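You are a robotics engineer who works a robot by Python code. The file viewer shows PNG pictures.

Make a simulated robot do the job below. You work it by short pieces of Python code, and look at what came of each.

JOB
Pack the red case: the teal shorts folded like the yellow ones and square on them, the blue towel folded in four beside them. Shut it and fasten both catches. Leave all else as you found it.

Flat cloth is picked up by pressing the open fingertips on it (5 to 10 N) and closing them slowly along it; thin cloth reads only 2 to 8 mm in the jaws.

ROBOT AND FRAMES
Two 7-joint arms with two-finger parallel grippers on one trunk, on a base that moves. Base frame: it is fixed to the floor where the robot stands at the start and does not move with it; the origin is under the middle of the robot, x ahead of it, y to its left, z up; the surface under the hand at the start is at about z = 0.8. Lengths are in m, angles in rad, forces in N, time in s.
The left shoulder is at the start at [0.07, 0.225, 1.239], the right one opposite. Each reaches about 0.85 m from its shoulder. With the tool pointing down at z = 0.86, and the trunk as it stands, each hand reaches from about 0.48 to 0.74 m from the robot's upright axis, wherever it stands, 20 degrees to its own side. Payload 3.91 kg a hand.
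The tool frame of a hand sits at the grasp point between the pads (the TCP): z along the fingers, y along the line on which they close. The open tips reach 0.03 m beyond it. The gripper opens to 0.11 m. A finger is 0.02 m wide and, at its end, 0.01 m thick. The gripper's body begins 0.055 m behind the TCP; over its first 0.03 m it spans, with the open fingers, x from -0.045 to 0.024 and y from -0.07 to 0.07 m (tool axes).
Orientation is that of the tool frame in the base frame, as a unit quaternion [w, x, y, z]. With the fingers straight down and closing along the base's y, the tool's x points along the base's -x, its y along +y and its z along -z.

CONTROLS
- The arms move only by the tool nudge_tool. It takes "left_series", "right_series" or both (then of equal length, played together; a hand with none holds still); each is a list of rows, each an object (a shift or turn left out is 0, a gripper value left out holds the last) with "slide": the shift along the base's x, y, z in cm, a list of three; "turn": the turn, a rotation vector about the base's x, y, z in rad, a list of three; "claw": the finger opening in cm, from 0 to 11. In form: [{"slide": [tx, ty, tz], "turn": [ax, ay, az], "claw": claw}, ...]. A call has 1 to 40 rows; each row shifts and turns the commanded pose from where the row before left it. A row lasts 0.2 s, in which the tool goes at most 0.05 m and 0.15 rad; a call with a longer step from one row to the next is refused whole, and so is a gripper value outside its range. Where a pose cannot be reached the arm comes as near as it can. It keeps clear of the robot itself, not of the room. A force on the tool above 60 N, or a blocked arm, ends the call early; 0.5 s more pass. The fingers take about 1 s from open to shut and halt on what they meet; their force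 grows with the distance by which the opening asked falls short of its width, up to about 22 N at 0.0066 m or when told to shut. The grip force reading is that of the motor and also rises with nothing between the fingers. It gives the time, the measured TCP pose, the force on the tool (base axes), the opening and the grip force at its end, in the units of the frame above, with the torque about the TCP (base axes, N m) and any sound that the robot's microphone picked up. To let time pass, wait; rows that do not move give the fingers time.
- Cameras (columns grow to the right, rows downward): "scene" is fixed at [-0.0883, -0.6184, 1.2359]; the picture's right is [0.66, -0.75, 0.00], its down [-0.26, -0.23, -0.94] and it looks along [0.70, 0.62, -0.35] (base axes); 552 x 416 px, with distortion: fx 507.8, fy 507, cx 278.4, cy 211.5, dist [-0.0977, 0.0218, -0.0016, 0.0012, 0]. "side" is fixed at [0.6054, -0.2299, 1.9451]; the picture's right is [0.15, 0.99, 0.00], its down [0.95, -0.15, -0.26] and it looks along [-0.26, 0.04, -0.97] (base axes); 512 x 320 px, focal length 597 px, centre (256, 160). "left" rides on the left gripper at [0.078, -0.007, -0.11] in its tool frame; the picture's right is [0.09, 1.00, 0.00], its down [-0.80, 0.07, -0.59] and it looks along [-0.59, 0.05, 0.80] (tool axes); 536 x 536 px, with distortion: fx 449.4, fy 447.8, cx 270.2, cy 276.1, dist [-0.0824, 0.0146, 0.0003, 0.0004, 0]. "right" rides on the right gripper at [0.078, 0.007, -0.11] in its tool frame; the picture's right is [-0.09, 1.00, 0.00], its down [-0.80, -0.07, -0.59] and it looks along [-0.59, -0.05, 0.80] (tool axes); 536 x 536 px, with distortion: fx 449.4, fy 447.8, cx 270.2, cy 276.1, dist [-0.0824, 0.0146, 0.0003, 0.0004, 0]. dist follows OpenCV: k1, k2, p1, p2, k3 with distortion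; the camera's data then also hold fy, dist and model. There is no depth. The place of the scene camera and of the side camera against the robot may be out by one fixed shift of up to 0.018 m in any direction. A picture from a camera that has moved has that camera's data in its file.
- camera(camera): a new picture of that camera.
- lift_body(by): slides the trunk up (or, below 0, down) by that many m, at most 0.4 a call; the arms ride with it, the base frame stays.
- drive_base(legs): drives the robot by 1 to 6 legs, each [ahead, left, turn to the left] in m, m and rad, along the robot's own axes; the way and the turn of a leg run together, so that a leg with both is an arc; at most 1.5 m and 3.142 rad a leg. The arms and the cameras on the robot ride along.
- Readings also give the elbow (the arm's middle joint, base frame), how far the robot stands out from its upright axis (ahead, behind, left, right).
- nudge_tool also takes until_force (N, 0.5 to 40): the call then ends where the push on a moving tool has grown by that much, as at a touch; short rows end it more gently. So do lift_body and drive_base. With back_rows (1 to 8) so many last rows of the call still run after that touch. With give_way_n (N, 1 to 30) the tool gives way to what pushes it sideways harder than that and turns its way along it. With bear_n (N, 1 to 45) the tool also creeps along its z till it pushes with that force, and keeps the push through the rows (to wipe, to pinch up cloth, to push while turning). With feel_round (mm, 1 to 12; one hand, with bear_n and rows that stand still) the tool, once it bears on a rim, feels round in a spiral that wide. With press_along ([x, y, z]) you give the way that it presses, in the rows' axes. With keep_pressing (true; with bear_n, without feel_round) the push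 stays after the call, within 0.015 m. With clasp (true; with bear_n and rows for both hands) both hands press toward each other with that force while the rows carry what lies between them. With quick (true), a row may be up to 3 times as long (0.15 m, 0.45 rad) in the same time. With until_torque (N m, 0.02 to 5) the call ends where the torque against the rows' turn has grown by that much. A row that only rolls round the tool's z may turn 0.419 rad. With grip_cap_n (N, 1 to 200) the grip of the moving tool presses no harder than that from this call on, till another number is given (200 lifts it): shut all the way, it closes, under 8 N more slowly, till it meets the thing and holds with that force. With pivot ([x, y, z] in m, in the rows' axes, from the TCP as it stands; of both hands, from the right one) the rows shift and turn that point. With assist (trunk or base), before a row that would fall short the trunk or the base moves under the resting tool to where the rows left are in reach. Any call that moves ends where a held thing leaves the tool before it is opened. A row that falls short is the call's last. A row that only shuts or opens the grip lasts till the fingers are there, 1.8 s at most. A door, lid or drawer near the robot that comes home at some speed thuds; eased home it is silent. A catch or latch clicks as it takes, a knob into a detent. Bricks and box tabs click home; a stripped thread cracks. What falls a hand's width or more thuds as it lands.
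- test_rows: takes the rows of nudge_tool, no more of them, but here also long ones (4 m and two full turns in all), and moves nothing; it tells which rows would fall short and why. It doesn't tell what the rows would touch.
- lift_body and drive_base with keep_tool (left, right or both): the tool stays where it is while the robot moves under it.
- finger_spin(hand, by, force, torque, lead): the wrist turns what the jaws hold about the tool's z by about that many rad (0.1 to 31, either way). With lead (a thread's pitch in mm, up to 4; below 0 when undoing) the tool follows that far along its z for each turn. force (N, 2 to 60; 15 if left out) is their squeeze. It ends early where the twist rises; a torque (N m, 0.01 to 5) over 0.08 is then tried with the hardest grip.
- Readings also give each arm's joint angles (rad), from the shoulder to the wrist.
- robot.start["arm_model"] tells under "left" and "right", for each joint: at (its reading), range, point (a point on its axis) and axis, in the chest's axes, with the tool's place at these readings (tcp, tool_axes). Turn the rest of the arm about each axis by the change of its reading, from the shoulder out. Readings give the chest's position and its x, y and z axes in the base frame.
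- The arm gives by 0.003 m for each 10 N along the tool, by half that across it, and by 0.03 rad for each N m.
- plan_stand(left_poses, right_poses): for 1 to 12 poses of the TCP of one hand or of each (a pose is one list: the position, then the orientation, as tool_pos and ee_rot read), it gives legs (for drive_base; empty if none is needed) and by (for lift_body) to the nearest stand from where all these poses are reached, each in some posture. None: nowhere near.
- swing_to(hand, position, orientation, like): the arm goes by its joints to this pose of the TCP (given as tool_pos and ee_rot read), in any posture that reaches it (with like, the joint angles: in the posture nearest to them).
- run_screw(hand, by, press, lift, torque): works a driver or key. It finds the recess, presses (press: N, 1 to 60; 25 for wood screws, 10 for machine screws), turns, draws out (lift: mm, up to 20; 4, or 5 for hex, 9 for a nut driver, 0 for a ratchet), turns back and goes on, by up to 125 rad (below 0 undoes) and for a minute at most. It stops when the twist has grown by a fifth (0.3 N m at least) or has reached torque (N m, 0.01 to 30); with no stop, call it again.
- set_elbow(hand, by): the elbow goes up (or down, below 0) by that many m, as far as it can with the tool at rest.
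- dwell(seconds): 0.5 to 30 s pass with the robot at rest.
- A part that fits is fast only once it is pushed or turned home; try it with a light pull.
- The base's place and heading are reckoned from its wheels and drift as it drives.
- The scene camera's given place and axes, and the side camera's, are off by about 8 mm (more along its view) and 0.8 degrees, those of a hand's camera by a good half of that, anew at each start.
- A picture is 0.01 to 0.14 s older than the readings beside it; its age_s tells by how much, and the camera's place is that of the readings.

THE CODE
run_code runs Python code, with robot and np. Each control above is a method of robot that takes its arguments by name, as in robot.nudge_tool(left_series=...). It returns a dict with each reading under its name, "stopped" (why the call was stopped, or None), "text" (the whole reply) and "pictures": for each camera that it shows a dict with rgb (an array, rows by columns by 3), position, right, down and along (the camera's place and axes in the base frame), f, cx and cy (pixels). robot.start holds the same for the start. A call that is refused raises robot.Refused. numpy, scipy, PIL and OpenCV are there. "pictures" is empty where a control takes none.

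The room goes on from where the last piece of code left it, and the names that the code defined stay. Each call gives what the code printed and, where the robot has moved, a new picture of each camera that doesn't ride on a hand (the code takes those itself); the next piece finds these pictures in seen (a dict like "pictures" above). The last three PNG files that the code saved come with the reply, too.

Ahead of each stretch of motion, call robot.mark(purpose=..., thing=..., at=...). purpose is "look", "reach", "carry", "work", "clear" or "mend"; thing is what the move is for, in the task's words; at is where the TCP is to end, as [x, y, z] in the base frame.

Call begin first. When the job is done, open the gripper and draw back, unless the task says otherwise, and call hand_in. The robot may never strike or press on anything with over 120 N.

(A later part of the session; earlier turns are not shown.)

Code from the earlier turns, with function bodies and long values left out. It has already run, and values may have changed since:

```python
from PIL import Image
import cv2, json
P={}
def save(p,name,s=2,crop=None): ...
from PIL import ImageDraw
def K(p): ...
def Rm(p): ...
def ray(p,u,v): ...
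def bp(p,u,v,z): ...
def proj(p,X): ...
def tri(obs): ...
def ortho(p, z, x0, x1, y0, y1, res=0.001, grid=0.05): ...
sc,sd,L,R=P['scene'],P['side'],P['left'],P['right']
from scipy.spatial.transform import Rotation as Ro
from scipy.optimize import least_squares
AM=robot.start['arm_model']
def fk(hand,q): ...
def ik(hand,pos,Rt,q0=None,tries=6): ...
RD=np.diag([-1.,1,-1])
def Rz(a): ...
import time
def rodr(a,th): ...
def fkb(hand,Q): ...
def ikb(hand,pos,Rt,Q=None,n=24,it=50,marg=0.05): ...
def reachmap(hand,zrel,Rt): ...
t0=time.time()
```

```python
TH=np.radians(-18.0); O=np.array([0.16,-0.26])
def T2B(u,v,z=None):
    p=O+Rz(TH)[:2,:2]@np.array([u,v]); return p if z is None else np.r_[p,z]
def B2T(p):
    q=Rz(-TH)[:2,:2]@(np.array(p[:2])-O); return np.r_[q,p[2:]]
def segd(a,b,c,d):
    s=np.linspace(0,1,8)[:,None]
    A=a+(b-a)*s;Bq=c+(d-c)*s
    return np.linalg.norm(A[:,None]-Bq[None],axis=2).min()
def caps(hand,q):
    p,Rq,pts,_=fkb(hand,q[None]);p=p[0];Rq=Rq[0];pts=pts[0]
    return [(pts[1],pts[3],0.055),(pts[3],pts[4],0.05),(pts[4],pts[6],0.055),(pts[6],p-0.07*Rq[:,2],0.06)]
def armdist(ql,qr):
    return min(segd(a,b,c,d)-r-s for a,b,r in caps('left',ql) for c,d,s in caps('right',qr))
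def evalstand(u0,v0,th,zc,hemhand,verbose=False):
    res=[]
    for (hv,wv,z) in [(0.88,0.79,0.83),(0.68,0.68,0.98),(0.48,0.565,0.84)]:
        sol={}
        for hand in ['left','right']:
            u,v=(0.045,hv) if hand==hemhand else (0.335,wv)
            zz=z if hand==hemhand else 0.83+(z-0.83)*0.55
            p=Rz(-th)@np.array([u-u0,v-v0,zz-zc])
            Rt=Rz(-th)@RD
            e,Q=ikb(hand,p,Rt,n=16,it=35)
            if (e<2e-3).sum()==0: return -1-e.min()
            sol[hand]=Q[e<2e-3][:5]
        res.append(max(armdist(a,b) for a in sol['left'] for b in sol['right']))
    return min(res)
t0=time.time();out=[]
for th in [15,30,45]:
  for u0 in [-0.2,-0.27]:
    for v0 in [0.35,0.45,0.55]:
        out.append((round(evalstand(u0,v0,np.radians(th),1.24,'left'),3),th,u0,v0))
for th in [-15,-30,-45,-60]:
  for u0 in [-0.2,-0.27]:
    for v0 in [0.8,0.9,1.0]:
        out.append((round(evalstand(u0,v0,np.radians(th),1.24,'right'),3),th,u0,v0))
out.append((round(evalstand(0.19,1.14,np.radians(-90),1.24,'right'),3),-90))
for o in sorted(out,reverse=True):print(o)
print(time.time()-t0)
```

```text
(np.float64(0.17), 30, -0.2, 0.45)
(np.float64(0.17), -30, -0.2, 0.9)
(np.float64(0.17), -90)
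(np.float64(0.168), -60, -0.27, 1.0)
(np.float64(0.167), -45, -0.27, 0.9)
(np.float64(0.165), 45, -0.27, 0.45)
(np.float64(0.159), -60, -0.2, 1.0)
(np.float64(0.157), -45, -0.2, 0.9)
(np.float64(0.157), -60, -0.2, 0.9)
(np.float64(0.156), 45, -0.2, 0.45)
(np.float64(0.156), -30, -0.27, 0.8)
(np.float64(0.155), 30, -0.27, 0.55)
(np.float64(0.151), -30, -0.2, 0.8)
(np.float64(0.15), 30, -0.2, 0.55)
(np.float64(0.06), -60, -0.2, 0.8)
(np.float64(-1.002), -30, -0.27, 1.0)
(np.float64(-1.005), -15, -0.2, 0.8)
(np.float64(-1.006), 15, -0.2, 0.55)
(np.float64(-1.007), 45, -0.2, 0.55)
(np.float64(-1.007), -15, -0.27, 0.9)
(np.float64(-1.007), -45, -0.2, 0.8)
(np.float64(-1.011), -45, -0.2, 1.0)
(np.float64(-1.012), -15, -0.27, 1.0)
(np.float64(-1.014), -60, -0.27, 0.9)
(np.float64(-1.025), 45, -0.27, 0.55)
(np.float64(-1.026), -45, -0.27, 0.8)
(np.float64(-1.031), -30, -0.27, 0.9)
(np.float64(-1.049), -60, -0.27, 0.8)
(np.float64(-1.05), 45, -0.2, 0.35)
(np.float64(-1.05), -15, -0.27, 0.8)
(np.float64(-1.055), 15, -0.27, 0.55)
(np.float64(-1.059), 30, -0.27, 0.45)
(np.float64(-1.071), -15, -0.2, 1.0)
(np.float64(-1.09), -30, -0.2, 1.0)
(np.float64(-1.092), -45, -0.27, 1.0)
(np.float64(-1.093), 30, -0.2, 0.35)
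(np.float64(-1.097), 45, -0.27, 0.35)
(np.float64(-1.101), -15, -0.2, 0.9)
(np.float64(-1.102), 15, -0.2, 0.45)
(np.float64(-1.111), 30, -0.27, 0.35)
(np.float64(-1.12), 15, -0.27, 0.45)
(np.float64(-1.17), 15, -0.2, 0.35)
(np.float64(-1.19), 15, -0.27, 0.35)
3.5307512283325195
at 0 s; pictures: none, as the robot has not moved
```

```python
S=dict(robot.start)
def upd(r,show=True):
    global S
    S.update({k:v for k,v in r.items() if k not in('pictures',)})
    if show:
        print('t',r.get('time'),'stopped:',r.get('stopped'))
        for h in ['left','right']:
            print(' ',h,'T',B2T(np.array(r[h+'_tool_pos'])).round(4),'F',np.round(r[h+'_force'],1),'w',r[h+'_gripper_width'],'gf',r[h+'_gripper_force'],'q',np.round(r[h+'_joint angles'],2))
        ex=[l for l in r['text'].split('\n') if not any(l.startswith(k) for k in ['time','left_','right_','trunk','robot x','stands','chest'])]
        print('  ',ex)
    return r
def leg_to(u,v,th):
    x,y,h=S['robot x, y, heading']; g=T2B(u,v); dth=(th+TH)-h
    d=Rz(-h-dth/2)[:2,:2]@(g-np.array([x,y]))
    k=1 if abs(dth)<1e-6 else (dth/2)/np.sin(dth/2)
    return [float(d[0]*k),float(d[1]*k),float(dth)]
def cam(c):
    p=robot.camera(camera=c)['pictures'][c]; HIST.append((c,S.get('time'),p)); return p
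HIST=[(c,0,P[c]) for c in P]
def orthoT(p,z,u0,u1,v0,v1,res=0.001,grid=0.05):
    q=dict(p); q['position']=B2T(np.array(p['position']))
    for k in ['right','down','along']: q[k]=Rz(-TH)@np.array(p[k])
    return ortho(q,z,u0,u1,v0,v1,res,grid)
lg=leg_to(-0.225,0.50,np.radians(32)); print(lg)
robot.mark(purpose='reach',thing='teal shorts',at=list(T2B(0.04,0.66,1.058)))
r=upd(robot.drive_base(legs=[lg])); print(r['text'])
L1=cam('left');R1=cam('right')
save(L1,'l.png');save(R1,'r.png')
```

```text
[0.13455499040441038, 0.2681601802016855, 0.24434609527920614]
t 2.6 stopped: None
  left T [0.044  0.6591 1.0578] F [0.9 0.3 1.3] w 0.11 gf 0.1 q [ 2.6   0.12 -2.12  2.24 -0.64  0.59 -2.6 ]
  right T [0.3018 0.3341 1.0707] F [-0.5 -1.   1. ] w 0.11 gf 0.0 q [ 0.07  2.16 -0.1   2.12 -1.22  0.49  2.15]
   []
time: 2.6
left_tool_pos: [0.4055, 0.3533, 1.0578]
left_ee_rot: [-0.001, -0.116, 0.993, 0.001]
left_force: [0.9, 0.3, 1.3]
left_moment: [0.0, 0.11, 0.02]
left_gripper_width: 0.11
left_gripper_force: 0.1
left_joint angles: [2.601, 0.119, -2.119, 2.238, -0.635, 0.59, -2.595]
left_elbow: [0.278, 0.572, 1.491]
right_tool_pos: [0.5503, -0.0355, 1.0707]
right_ee_rot: [-0.001, -0.116, 0.993, 0.002]
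right_force: [-0.5, -1.0, 1.0]
right_moment: [0.1, -0.09, 0.09]
right_gripper_width: 0.11
right_gripper_force: 0.0
right_joint angles: [0.068, 2.161, -0.098, 2.119, -1.22, 0.487, 2.155]
right_elbow: [0.292, -0.163, 1.405]
trunk travel left (down, up): [-0.734, 0.206]
robot x, y, heading: [0.1058, 0.2832, 0.23]
stands out: [0.41, 0.26, 0.32, 0.56]
chest position: [0.11, 0.2807, 1.2388]
chest axes: [[0.9734, 0.2289, -0.0029], [-0.2289, 0.9734, 0.0012], [0.0031, -0.0005, 1.0]]
at 3 s; pictures: scene, side, l.png, r.png
```

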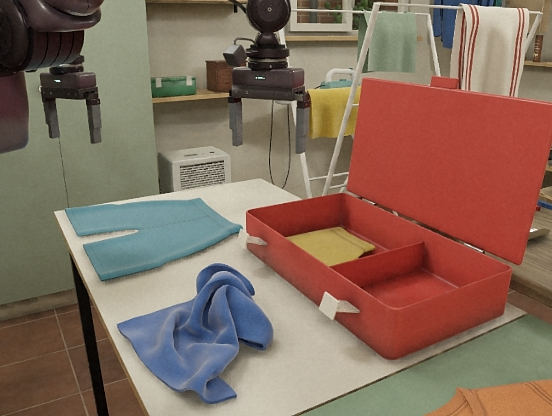

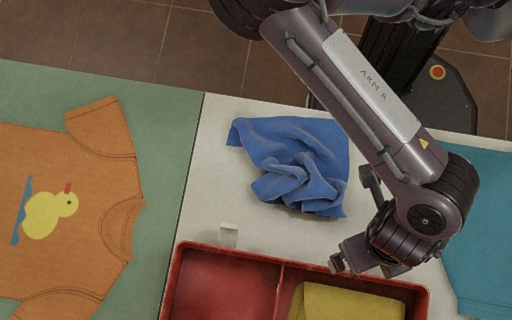

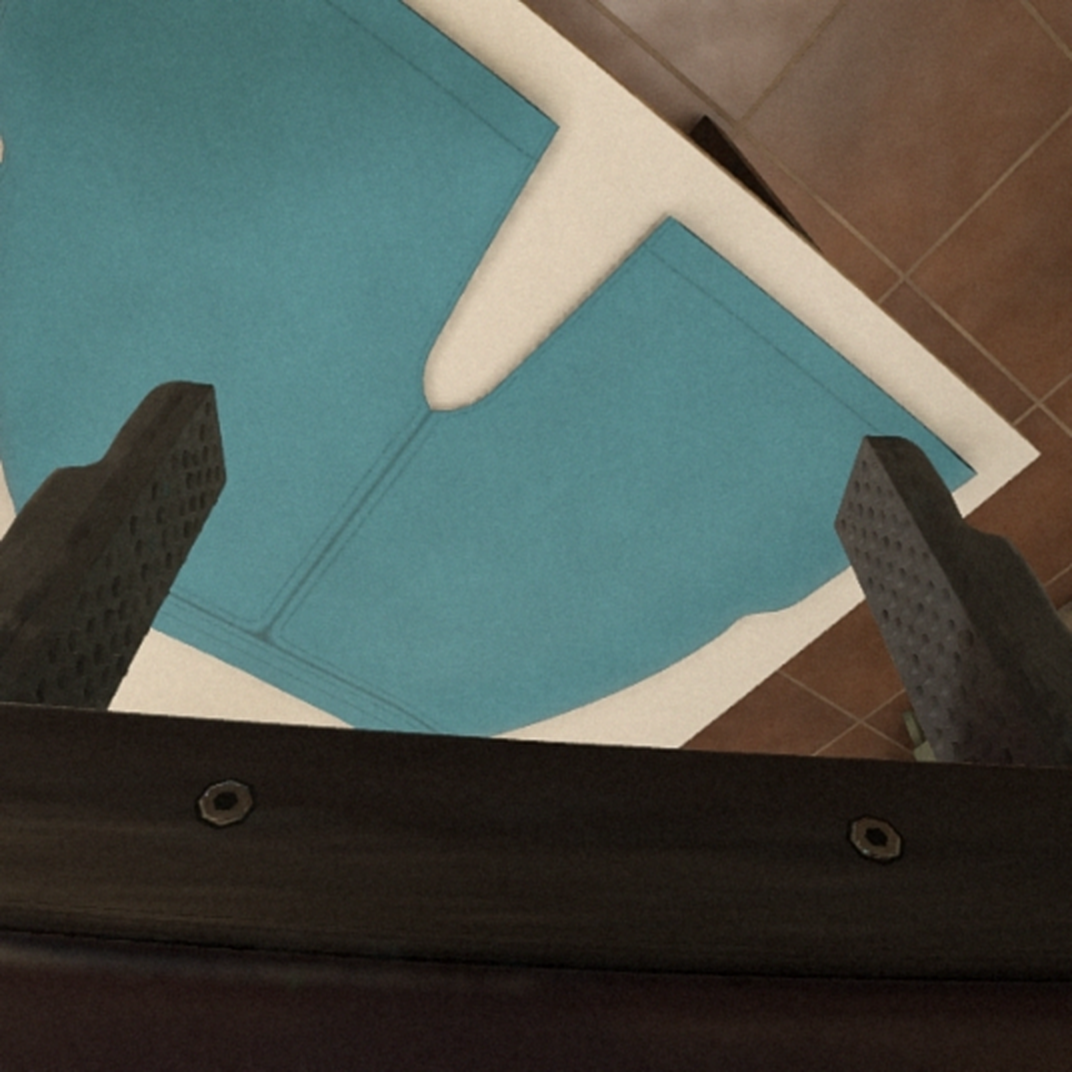

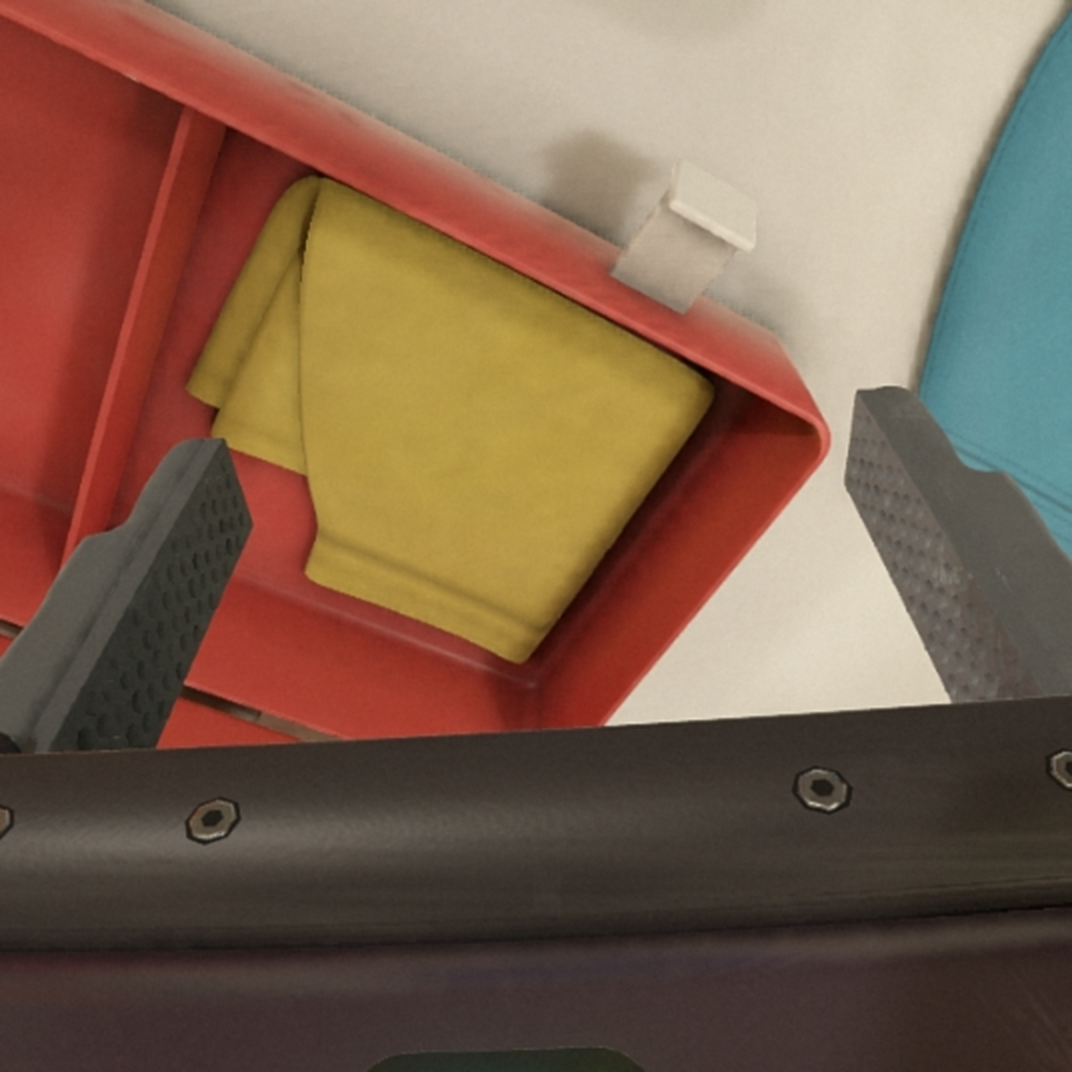

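```python
sc1=seen['scene'];sd1=seen['side']
orthoT(L1,0.803,-0.05,0.45,0.4,0.98,res=0.0005).save('a.png')
orthoT(R1,0.83,0.2,0.65,0.1,0.65,res=0.0005).save('b.png')
def tT(obs):
    X,e=tri(obs);return B2T(X).round(4),e
print('yellow waist L',tT([(R1,522/2,662/2),(sc,230+660/6,180+283/6)]))
print('yellow waist R',tT([(R1,307/2,575/2),(sc,230+868/6,180+397/6)]))
print('rim FL',tT([(R1,826/2,432/2),(sc,230+102/6,180+190/6),(sd,1068/2.5,718/2.5)]))
print('hem B',tT([(L1,977/2,473/2),(sc,162/2.5,523/2.5)]))
print('hem inner L',tT([(L1,670/2,216/2),(sc,198/2.5,590/2.5)]))
print('hem inner R',tT([(L1,559/2,126/2),(sc,207/2.5,613/2.5)]))
print('table corner',tT([(L1,1040/2,454/2),(sc,136/2.5,529/2.5)]))
print('catch L corner',tT([(R1,680/2,161/2),(L,513/2,669/2)]),tT([(R1,755/2,203/2),(L,577/2,685/2)]))
print('catch L top',tT([(R1,670/2,203/2),(L,507/2,722/2)]),tT([(R1,753/2,248/2),(L,570/2,740/2)]))
save(sc1,'c.png',5,(330,60,552,290))
```

```text
yellow waist L (array([0.5605, 0.454 , 0.789 ]), [0.0048, 0.0048])
yellow waist R (array([0.5489, 0.3189, 0.7954]), [0.0042, 0.0042])
rim FL (array([0.3171, 0.4589, 0.8779]), [0.0154, 0.0077, 0.0104])
hem B (array([0.0262, 0.9324, 0.7815]), [0.0104, 0.0104])
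hem inner L (array([0.0247, 0.7214, 0.7831]), [0.0089, 0.0089])
hem inner R (array([0.0228, 0.6624, 0.7839]), [0.0097, 0.0097])
table corner (array([0.001 , 0.9613, 0.7692]), [0.0095, 0.0095])
catch L corner (array([0.2739, 0.3736, 0.8495]), [0.0022, 0.0022]) (array([0.2745, 0.4073, 0.8464]), [0.0013, 0.0013])
catch L top (array([0.2833, 0.3732, 0.8757]), [0.0005, 0.0005]) (array([0.2836, 0.4062, 0.8754]), [0.0008, 0.0008])
at 3 s; pictures: a.png, b.png, c.png
```

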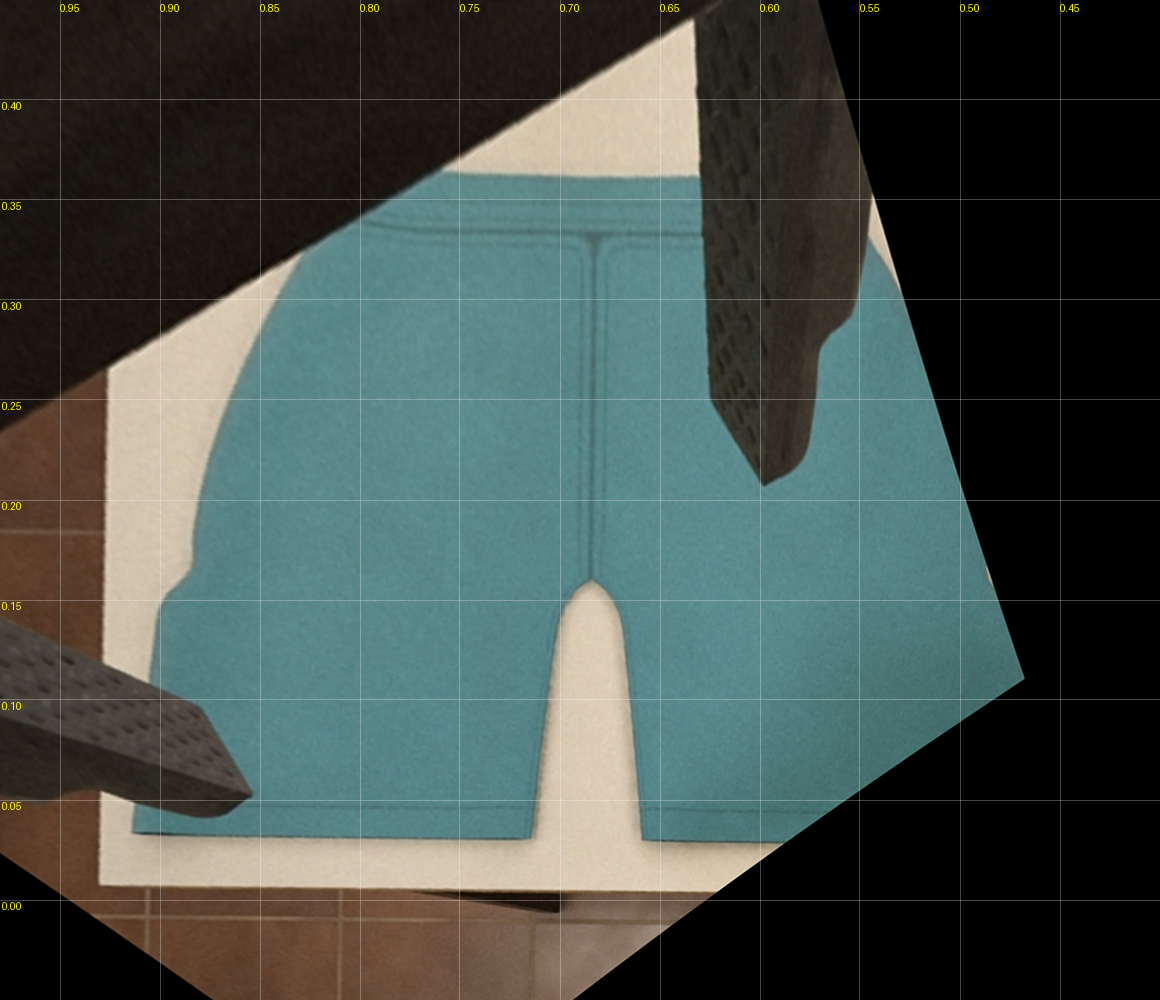

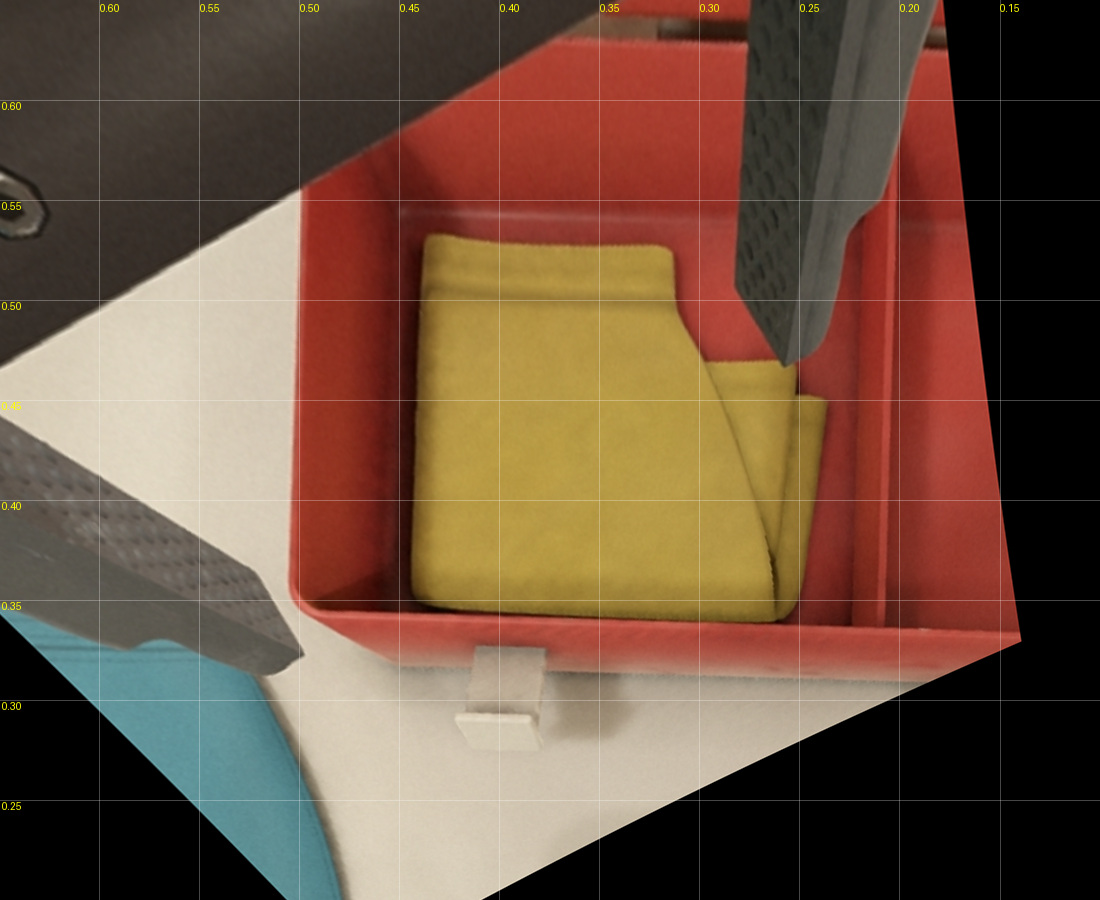

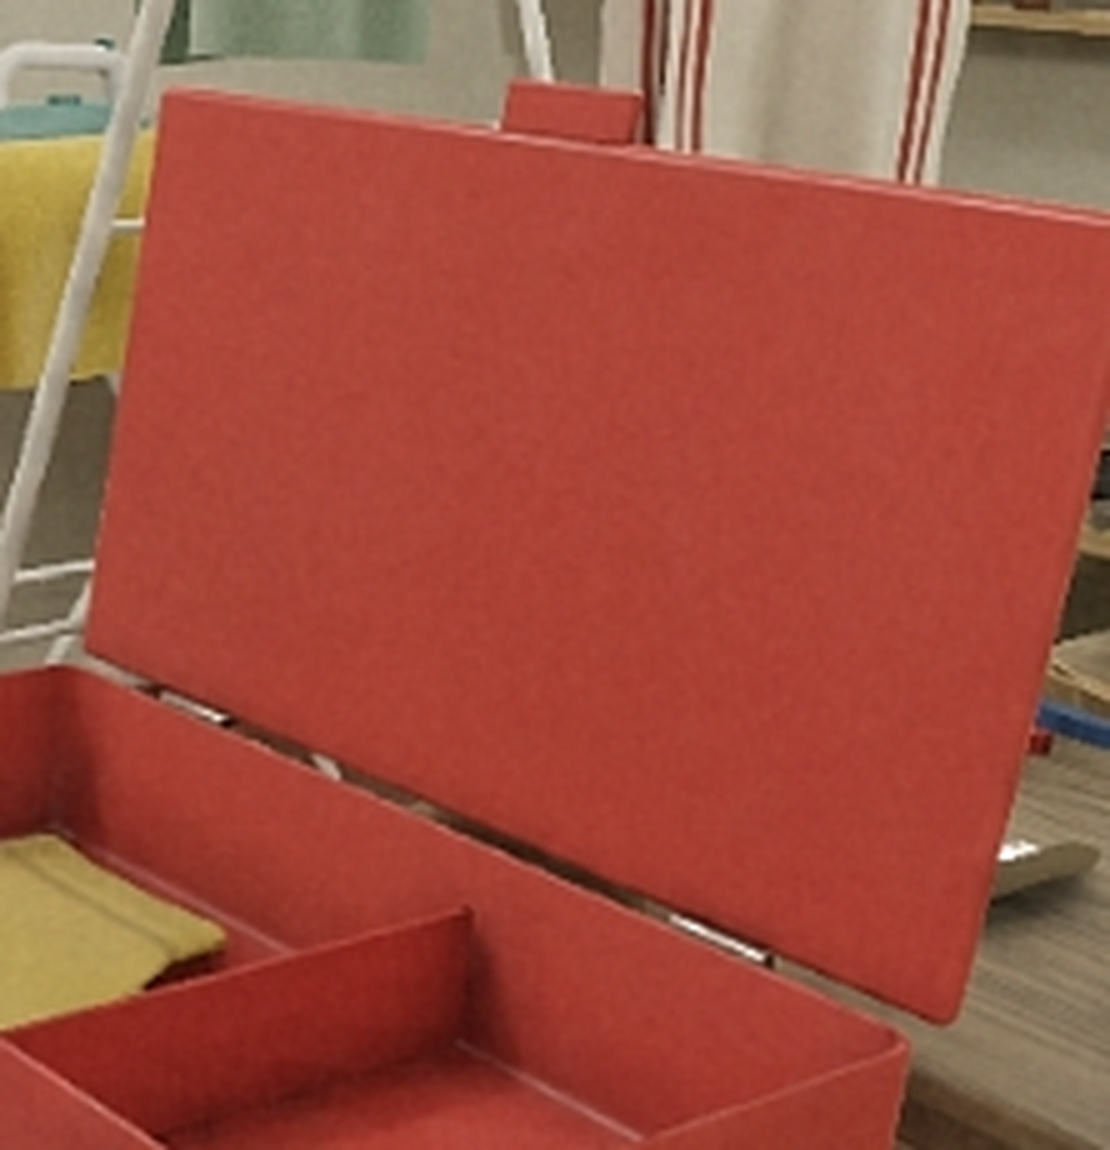

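```python
def qR(q): return Ro.from_quat([q[1],q[2],q[3],q[0]]).as_matrix()
def tool(h,s=None):
    s=s or S; return np.array(s[h+'_tool_pos']),qR(s[h+'_ee_rot'])
for h,p in [('left',L1),('right',R1)]:
    t,Rt=tool(h)
    print(h,Rt.T@(p['position']-t))
    print((2*proj(p,[t+Rt@np.array([x,y,0.03]) for y in(-0.055,0.055) for x in (0.01,-0.01)])).round(0))
def sheet(items,name,half=14,s=10,cols=5):
    W=2*half*s; im=Image.new('RGB',(W*cols,W*((len(items)+cols-1)//cols)))
    for i,(lab,p,u,v) in enumerate(items):
        M=np.array([[1/s,0,u-half],[0,1/s,v-half]])
        c=cv2.warpAffine(p['rgb'],M,(W,W),flags=cv2.INTER_CUBIC|cv2.WARP_INVERSE_MAP)
        c=Image.fromarray(c);d=ImageDraw.Draw(c)
        d.ellipse([W/2-3,W/2-3,W/2+3,W/2+3],outline=(255,0,255));d.text((3,3),f'{lab} {u:.1f},{v:.1f}',fill=(255,255,0))
        im.paste(c,((i%cols)*W,(i//cols)*W))
    im.save(name)
# observations: name -> list of (view,u,v)
V={'sc':sc,'sd':sd,'L0':L,'R0':R,'L1':L1,'R1':R1}
def o(v,x,y,s): return (v,(x+0.5)/s-0.5,(y+0.5)/s-0.5)
OBS={
'tw1':[o('sc',293,812,2.5),o('sd',869,300,2.5),o('L0',609,45,2)],
'hemA':[o('sc',254,700,2.5),o('sd',1067,347,2.5),o('L0',950,256,2)],
'tw2':[o('sc',592,992,2.5),o('sd',566,362,2.5)],
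'tw3':[o('sc',665,873,2.5),o('sd',627,464,2.5),o('L0',57,288,2)],
'ywL':[o('R1',522,662,2),('sc',340,227)],
'ywR':[o('R1',307,575,2),('sc',374.7,246.2)],
'hemB':[o('L1',977,473,2),o('sc',162,523,2.5)],
'hiL':[o('L1',670,216,2),o('sc',198,590,2.5)],
'hiR':[o('L1',559,126,2),o('sc',207,613,2.5)],
'tc':[o('L1',1040,454,2),o('sc',136,529,2.5)],
'cL1':[o('R1',680,161,2),o('L0',513,669,2),('sc',230+92/6,180+410/6)],
'cL2':[o('R1',755,203,2),o('L0',577,685,2),('sc',230+45/6,180+370/6)],
'cL3':[o('R1',670,203,2),o('L0',507,722,2),o('sd',933,637,2.5),('sc',230+112/6,180+325/6)],
'cL4':[o('R1',753,248,2),o('L0',570,740,2),o('sd',980,644,2.5)],
'cR1':[o('R0',942,358,2),('sc',230+615/6,180+838/6)],
'cR2':[o('R0',1010,374,2),('sc',230+535/6,180+772/6)],
'cR3':[o('R0',944,410,2),('sc',230+652/6,180+722/6),o('sd',551,568,2.5)],
'cR4':[o('R0',1024,430,2),('sc',230+577/6,180+670/6),o('sd',595,574,2.5)],
'neck1':[o('R0',580,178,2),o('sd',367,510,2.5),o('sc',1142,970,2.5)],
'neck2':[o('R0',519,407,2),o('sd',336,648,2.5)],
'eye':[o('R0',205,153,2),o('sd',172,506,2.5)],
}
it=[(k+' '+v,V[v],x,y) for k in OBS for v,x,y in OBS[k]]
sheet(it[:28],'a.png',half=10,s=10,cols=7);sheet(it[28:],'b.png',half=10,s=10,cols=7)
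```

```text
left [ 0.07823652 -0.00644812 -0.10977745]
[[220. 367.]
 [232. 467.]
 [854. 416.]
 [824. 510.]]
right [ 0.0794174   0.00690324 -0.11015113]
[[226. 422.]
 [257. 515.]
 [857. 371.]
 [845. 470.]]
at 3 s; pictures: a.png, b.png
```

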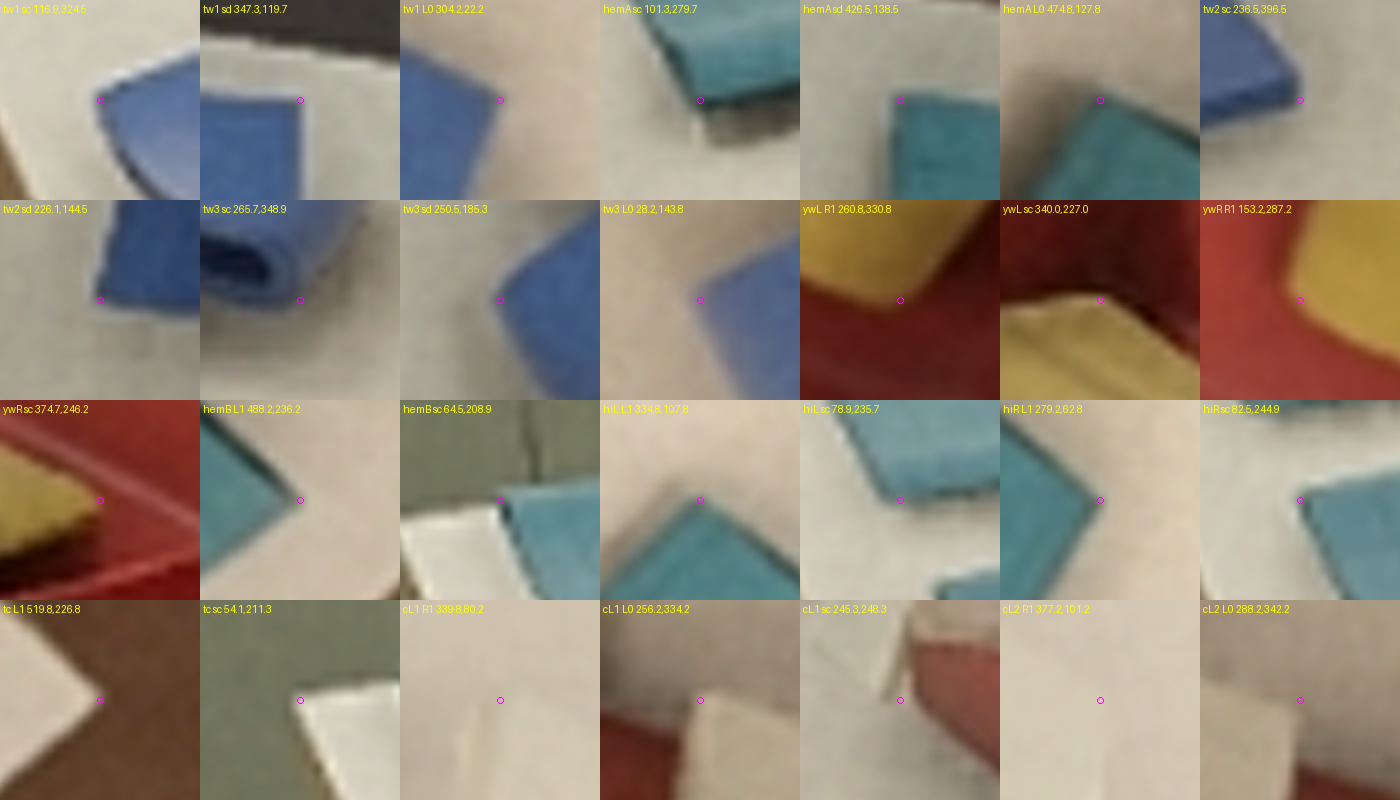

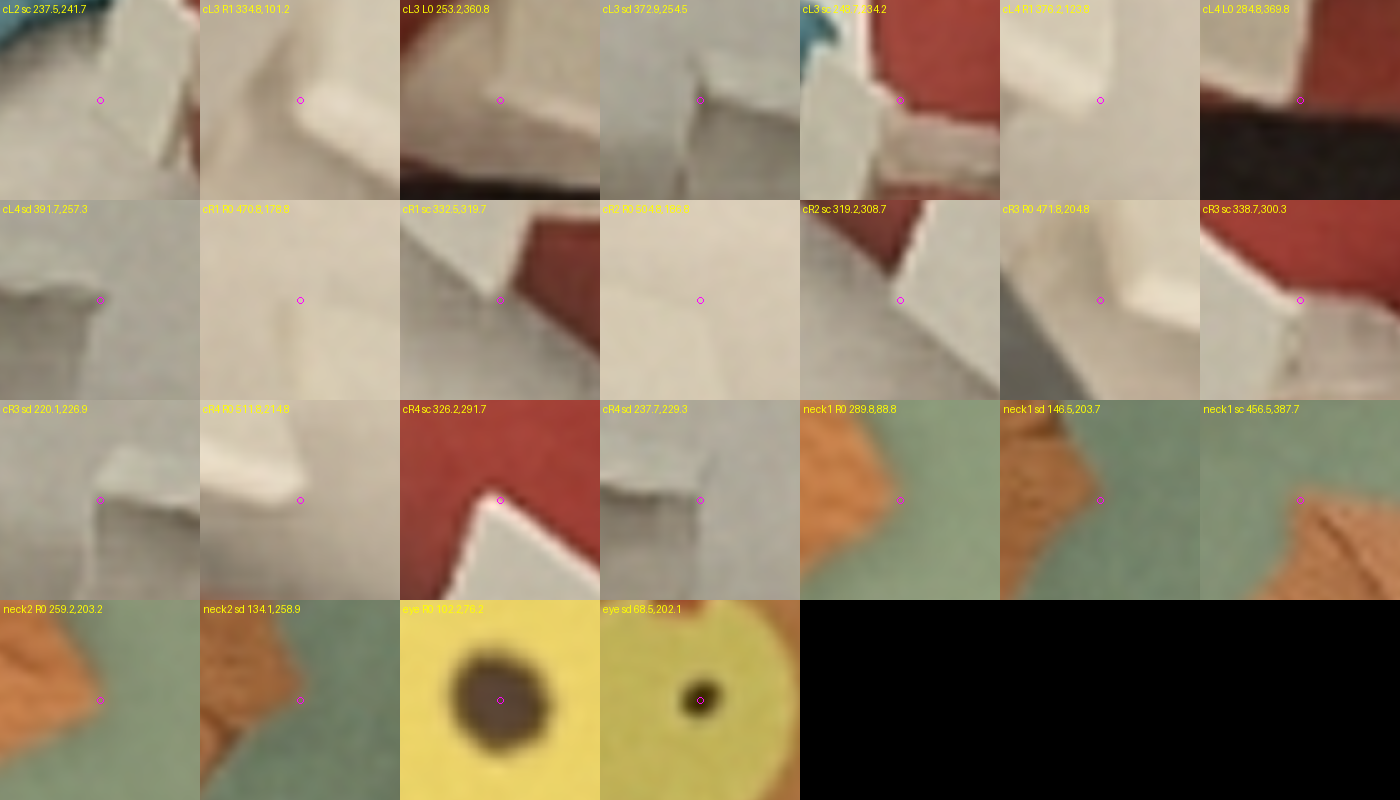

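```python
S0=robot.start; S1=dict(S)
def tips(h,s):
    t,Rt=tool(h,s); w=s[h+'_gripper_width']/2+0.005
    return [t+Rt@np.array([0,y,0.029]) for y in (w,-w)]
FT=[('sc',0,tips('right',S0)[0],(368.5,223.0)),('sc',0,tips('right',S0)[1],(483.5,255.0)),
    ('sc',0,tips('left',S0)[0],(109.5,175.0)),('sc',0,tips('left',S0)[1],(158.5,192.0)),
    ('sc',1,tips('right',S1)[0],(238.0,145.0)),('sc',1,tips('right',S1)[1],(300.0,152.5)),
    ('sc',1,tips('left',S1)[0],(55.0,137.5)),('sc',1,tips('left',S1)[1],(96.0,142.5))]
sheet([('f',sc if k==0 else sc1,*uv) for _,k,_,uv in FT],'a.png',half=12,s=10,cols=4)
for _,k,X,uv in FT: print(proj(sc,X).round(1),uv)
```

```text
[[367.  213.6]] (368.5, 223.0)
[[474.7 243.3]] (483.5, 255.0)
[[118.  167.4]] (109.5, 175.0)
[[165.  182.8]] (158.5, 192.0)
[[241.  138.4]] (238.0, 145.0)
[[301.6 145.8]] (300.0, 152.5)
[[ 63.2 130.5]] (55.0, 137.5)
[[103.4 135.8]] (96.0, 142.5)
at 3 s; pictures: a.png
```

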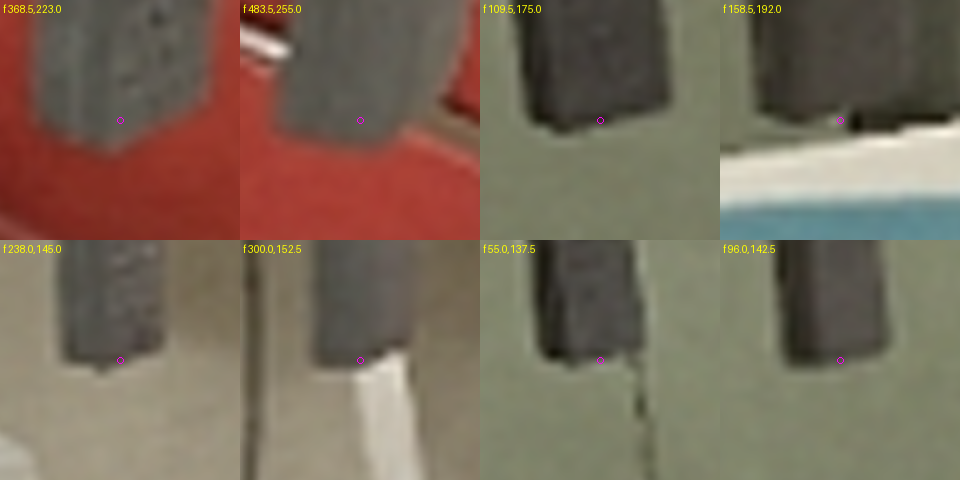

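```python
FT=[(k,X,uv) for (_,k,X,_),uv in zip(FT,[(368.3,221.8),(483.0,254.5),(109.3,173.8),(158.5,190.5),(237.2,143.8),(299.0,151.5),(54.0,136.3),(95.5,141.5)])]
def adj(p,d,odo=None):
    q=dict(p);Rc=Rm(p).T
    pos=np.array(p['position'])+Rc@d[:3];Rc=Rc@Ro.from_rotvec(d[3:6]).as_matrix()
    if odo is not None:
        c=np.r_[odo[3],0];pos=Rz(odo[2])@(pos-c)+c+np.r_[odo[0],odo[1],0];Rc=Rz(odo[2])@Rc
    q['position']=pos;q['right'],q['down'],q['along']=Rc.T;return q
names=list(OBS);X0=np.array([tri([(V[v],x,y) for v,x,y in OBS[k]])[0] for k in names])
c1=np.array(S1['robot x, y, heading'][:2])
def views(x):
    od=(x[24],x[25],x[26],c1)
    return {'sc':adj(sc,x[0:6]),'sd':adj(sd,x[6:12]),'L0':adj(L,x[12:18]),'R0':adj(R,x[18:24]),'L1':adj(L1,x[12:18],od),'R1':adj(R1,x[18:24],od)},od
flat={'tw1':0.003,'hemA':0.008,'hemB':0.008,'hiL':0.008,'hiR':0.008,'tc':0.0}
def res(x):
    W,od=views(x);X=x[28:].reshape(-1,3);r=[]
    for i,k in enumerate(names):
        for v,a,b in OBS[k]: r+=list((proj(W[v],X[i])[0]-[a,b])/1.0)
        if k in flat: r.append((X[i,2]-x[27]-flat[k])/0.003)
    for k,Xf,uv in FT:
        if k: c=np.r_[c1,0];Xf=Rz(od[2])@(Xf-c)+c+np.r_[od[0],od[1],0]
        r+=list((proj(W['sc'],Xf)[0]-uv)/0.8)
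    r+=list(x[0:3]/0.012)+list(x[3:6]/0.01)+list(x[6:9]/0.012)+list(x[9:12]/0.01)
    r+=list(x[12:15]/0.003)+list(x[15:18]/0.006)+list(x[18:21]/0.003)+list(x[21:24]/0.006)+list(x[24:27]/np.array([0.005,0.005,0.008]))
    return np.array(r)
sol=least_squares(res,np.r_[np.zeros(27),0.8,X0.ravel()],loss='soft_l1',x_scale=0.01)
x=sol.x;print(np.sqrt(np.mean(sol.fun**2)))
for n,s in zip(['sc','sd','L','R'],[0,6,12,18]):print(n,x[s:s+6].round(4))
print('odo',x[24:27].round(4),'table z',x[27])
for k,X in zip(names,x[28:].reshape(-1,3)):print(k,B2T(X).round(4))
CAL={'scene':x[0:6],'side':x[6:12],'left':x[12:18],'right':x[18:24]}
```

```text
5.00188318126397
sc [-0.0016 -0.0064  0.0241  0.0059  0.0074  0.0058]
sd [ 0.0031  0.0078 -0.0077 -0.0073  0.0085  0.0053]
L [-0.0011 -0.0015  0.0008  0.0003 -0.0003  0.0072]
R [ 0.0007  0.002   0.0007 -0.0012  0.0014 -0.016 ]
odo [-0.0026 -0.0019 -0.0048] table z 0.7961709735749843
tw1 [0.0129 0.3018 0.804 ]
hemA [0.0273 0.4635 0.8052]
tw2 [0.1015 0.0677 0.8002]
tw3 [0.1789 0.1276 0.8089]
ywL [0.5516 0.4437 0.8062]
ywR [0.5421 0.3138 0.8112]
hemB [0.0341 0.9082 0.8042]
hiL [0.0298 0.7105 0.8028]
hiR [0.0282 0.6547 0.8024]
tc [0.0097 0.9325 0.7954]
cL1 [0.2736 0.3705 0.8472]
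cL2 [0.2735 0.4033 0.8463]
cL3 [0.2829 0.3694 0.874 ]
cL4 [0.2829 0.4024 0.8742]
cR1 [0.2675 0.0937 0.8447]
cR2 [0.2654 0.1228 0.8483]
cR3 [0.2772 0.0887 0.8745]
cR4 [0.2767 0.1227 0.8751]
neck1 [ 0.2363 -0.0679  0.8499]
neck2 [ 0.3521 -0.0649  0.8046]
eye [ 0.2667 -0.2098  0.8156]
at 3 s; pictures: none, as the robot has not moved
```

```python
OBS['neck2'].append(OBS['neck1'].pop(2))
sol=least_squares(res,np.r_[np.zeros(27),0.8,X0.ravel()],loss='soft_l1',x_scale=0.01)
x=sol.x;print(np.sqrt(np.mean(sol.fun**2)))
for n,s in zip(['sc','sd','L','R'],[0,6,12,18]):print(n,x[s:s+6].round(4))
print('odo',x[24:27].round(4),'table z',x[27])
for k,X in zip(names,x[28:].reshape(-1,3)):print(k,B2T(X).round(4))
CAL={'scene':x[0:6],'side':x[6:12],'left':x[12:18],'right':x[18:24]}
def cam(c):
    p=adj(robot.camera(camera=c)['pictures'][c],CAL[c]); HIST.append((c,S.get('time'),p)); return p
W,od=views(x)
orthoT(W['sc'],0.804,-0.05,0.65,-0.05,0.98,res=0.001).save('a.png')
orthoT(adj(L1,CAL['left']),0.804,-0.05,0.45,0.4,0.98,res=0.0005).save('b.png')
orthoT(adj(R1,CAL['right']),0.804,0.2,0.65,0.1,0.65,res=0.0005).save('c.png')
```

```text
0.5013153531443156
sc [ 0.0001 -0.0066  0.0251  0.0059  0.0053  0.0055]
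sd [ 0.0038  0.0095 -0.0043 -0.0069  0.0087  0.0007]
L [-0.0007 -0.0016  0.0017  0.0003  0.0005  0.0052]
R [ 0.0001  0.0002  0.0001 -0.0003  0.0008 -0.0042]
odo [-0.0023 -0.0026 -0.0019] table z 0.796262916211492
tw1 [0.0132 0.3022 0.8038]
hemA [0.0271 0.4633 0.8054]
tw2 [0.1026 0.0689 0.7993]
tw3 [0.1795 0.1284 0.8084]
ywL [0.5491 0.4421 0.8074]
ywR [0.539  0.3129 0.8118]
hemB [0.0329 0.908  0.8043]
hiL [0.0295 0.7109 0.8028]
hiR [0.0283 0.6552 0.8023]
tc [0.0085 0.9322 0.7956]
cL1 [0.2727 0.3712 0.8474]
cL2 [0.2728 0.4041 0.8463]
cL3 [0.2821 0.3701 0.874 ]
cL4 [0.2823 0.4032 0.8741]
cR1 [0.267  0.0934 0.8455]
cR2 [0.2653 0.1229 0.8487]
cR3 [0.2775 0.09   0.873 ]
cR4 [0.2774 0.1239 0.8739]
neck1 [ 0.2446 -0.0629  0.7972]
neck2 [ 0.3529 -0.0645  0.7974]
eye [ 0.2669 -0.2132  0.8008]
at 3 s; pictures: a.png, b.png, c.png
```

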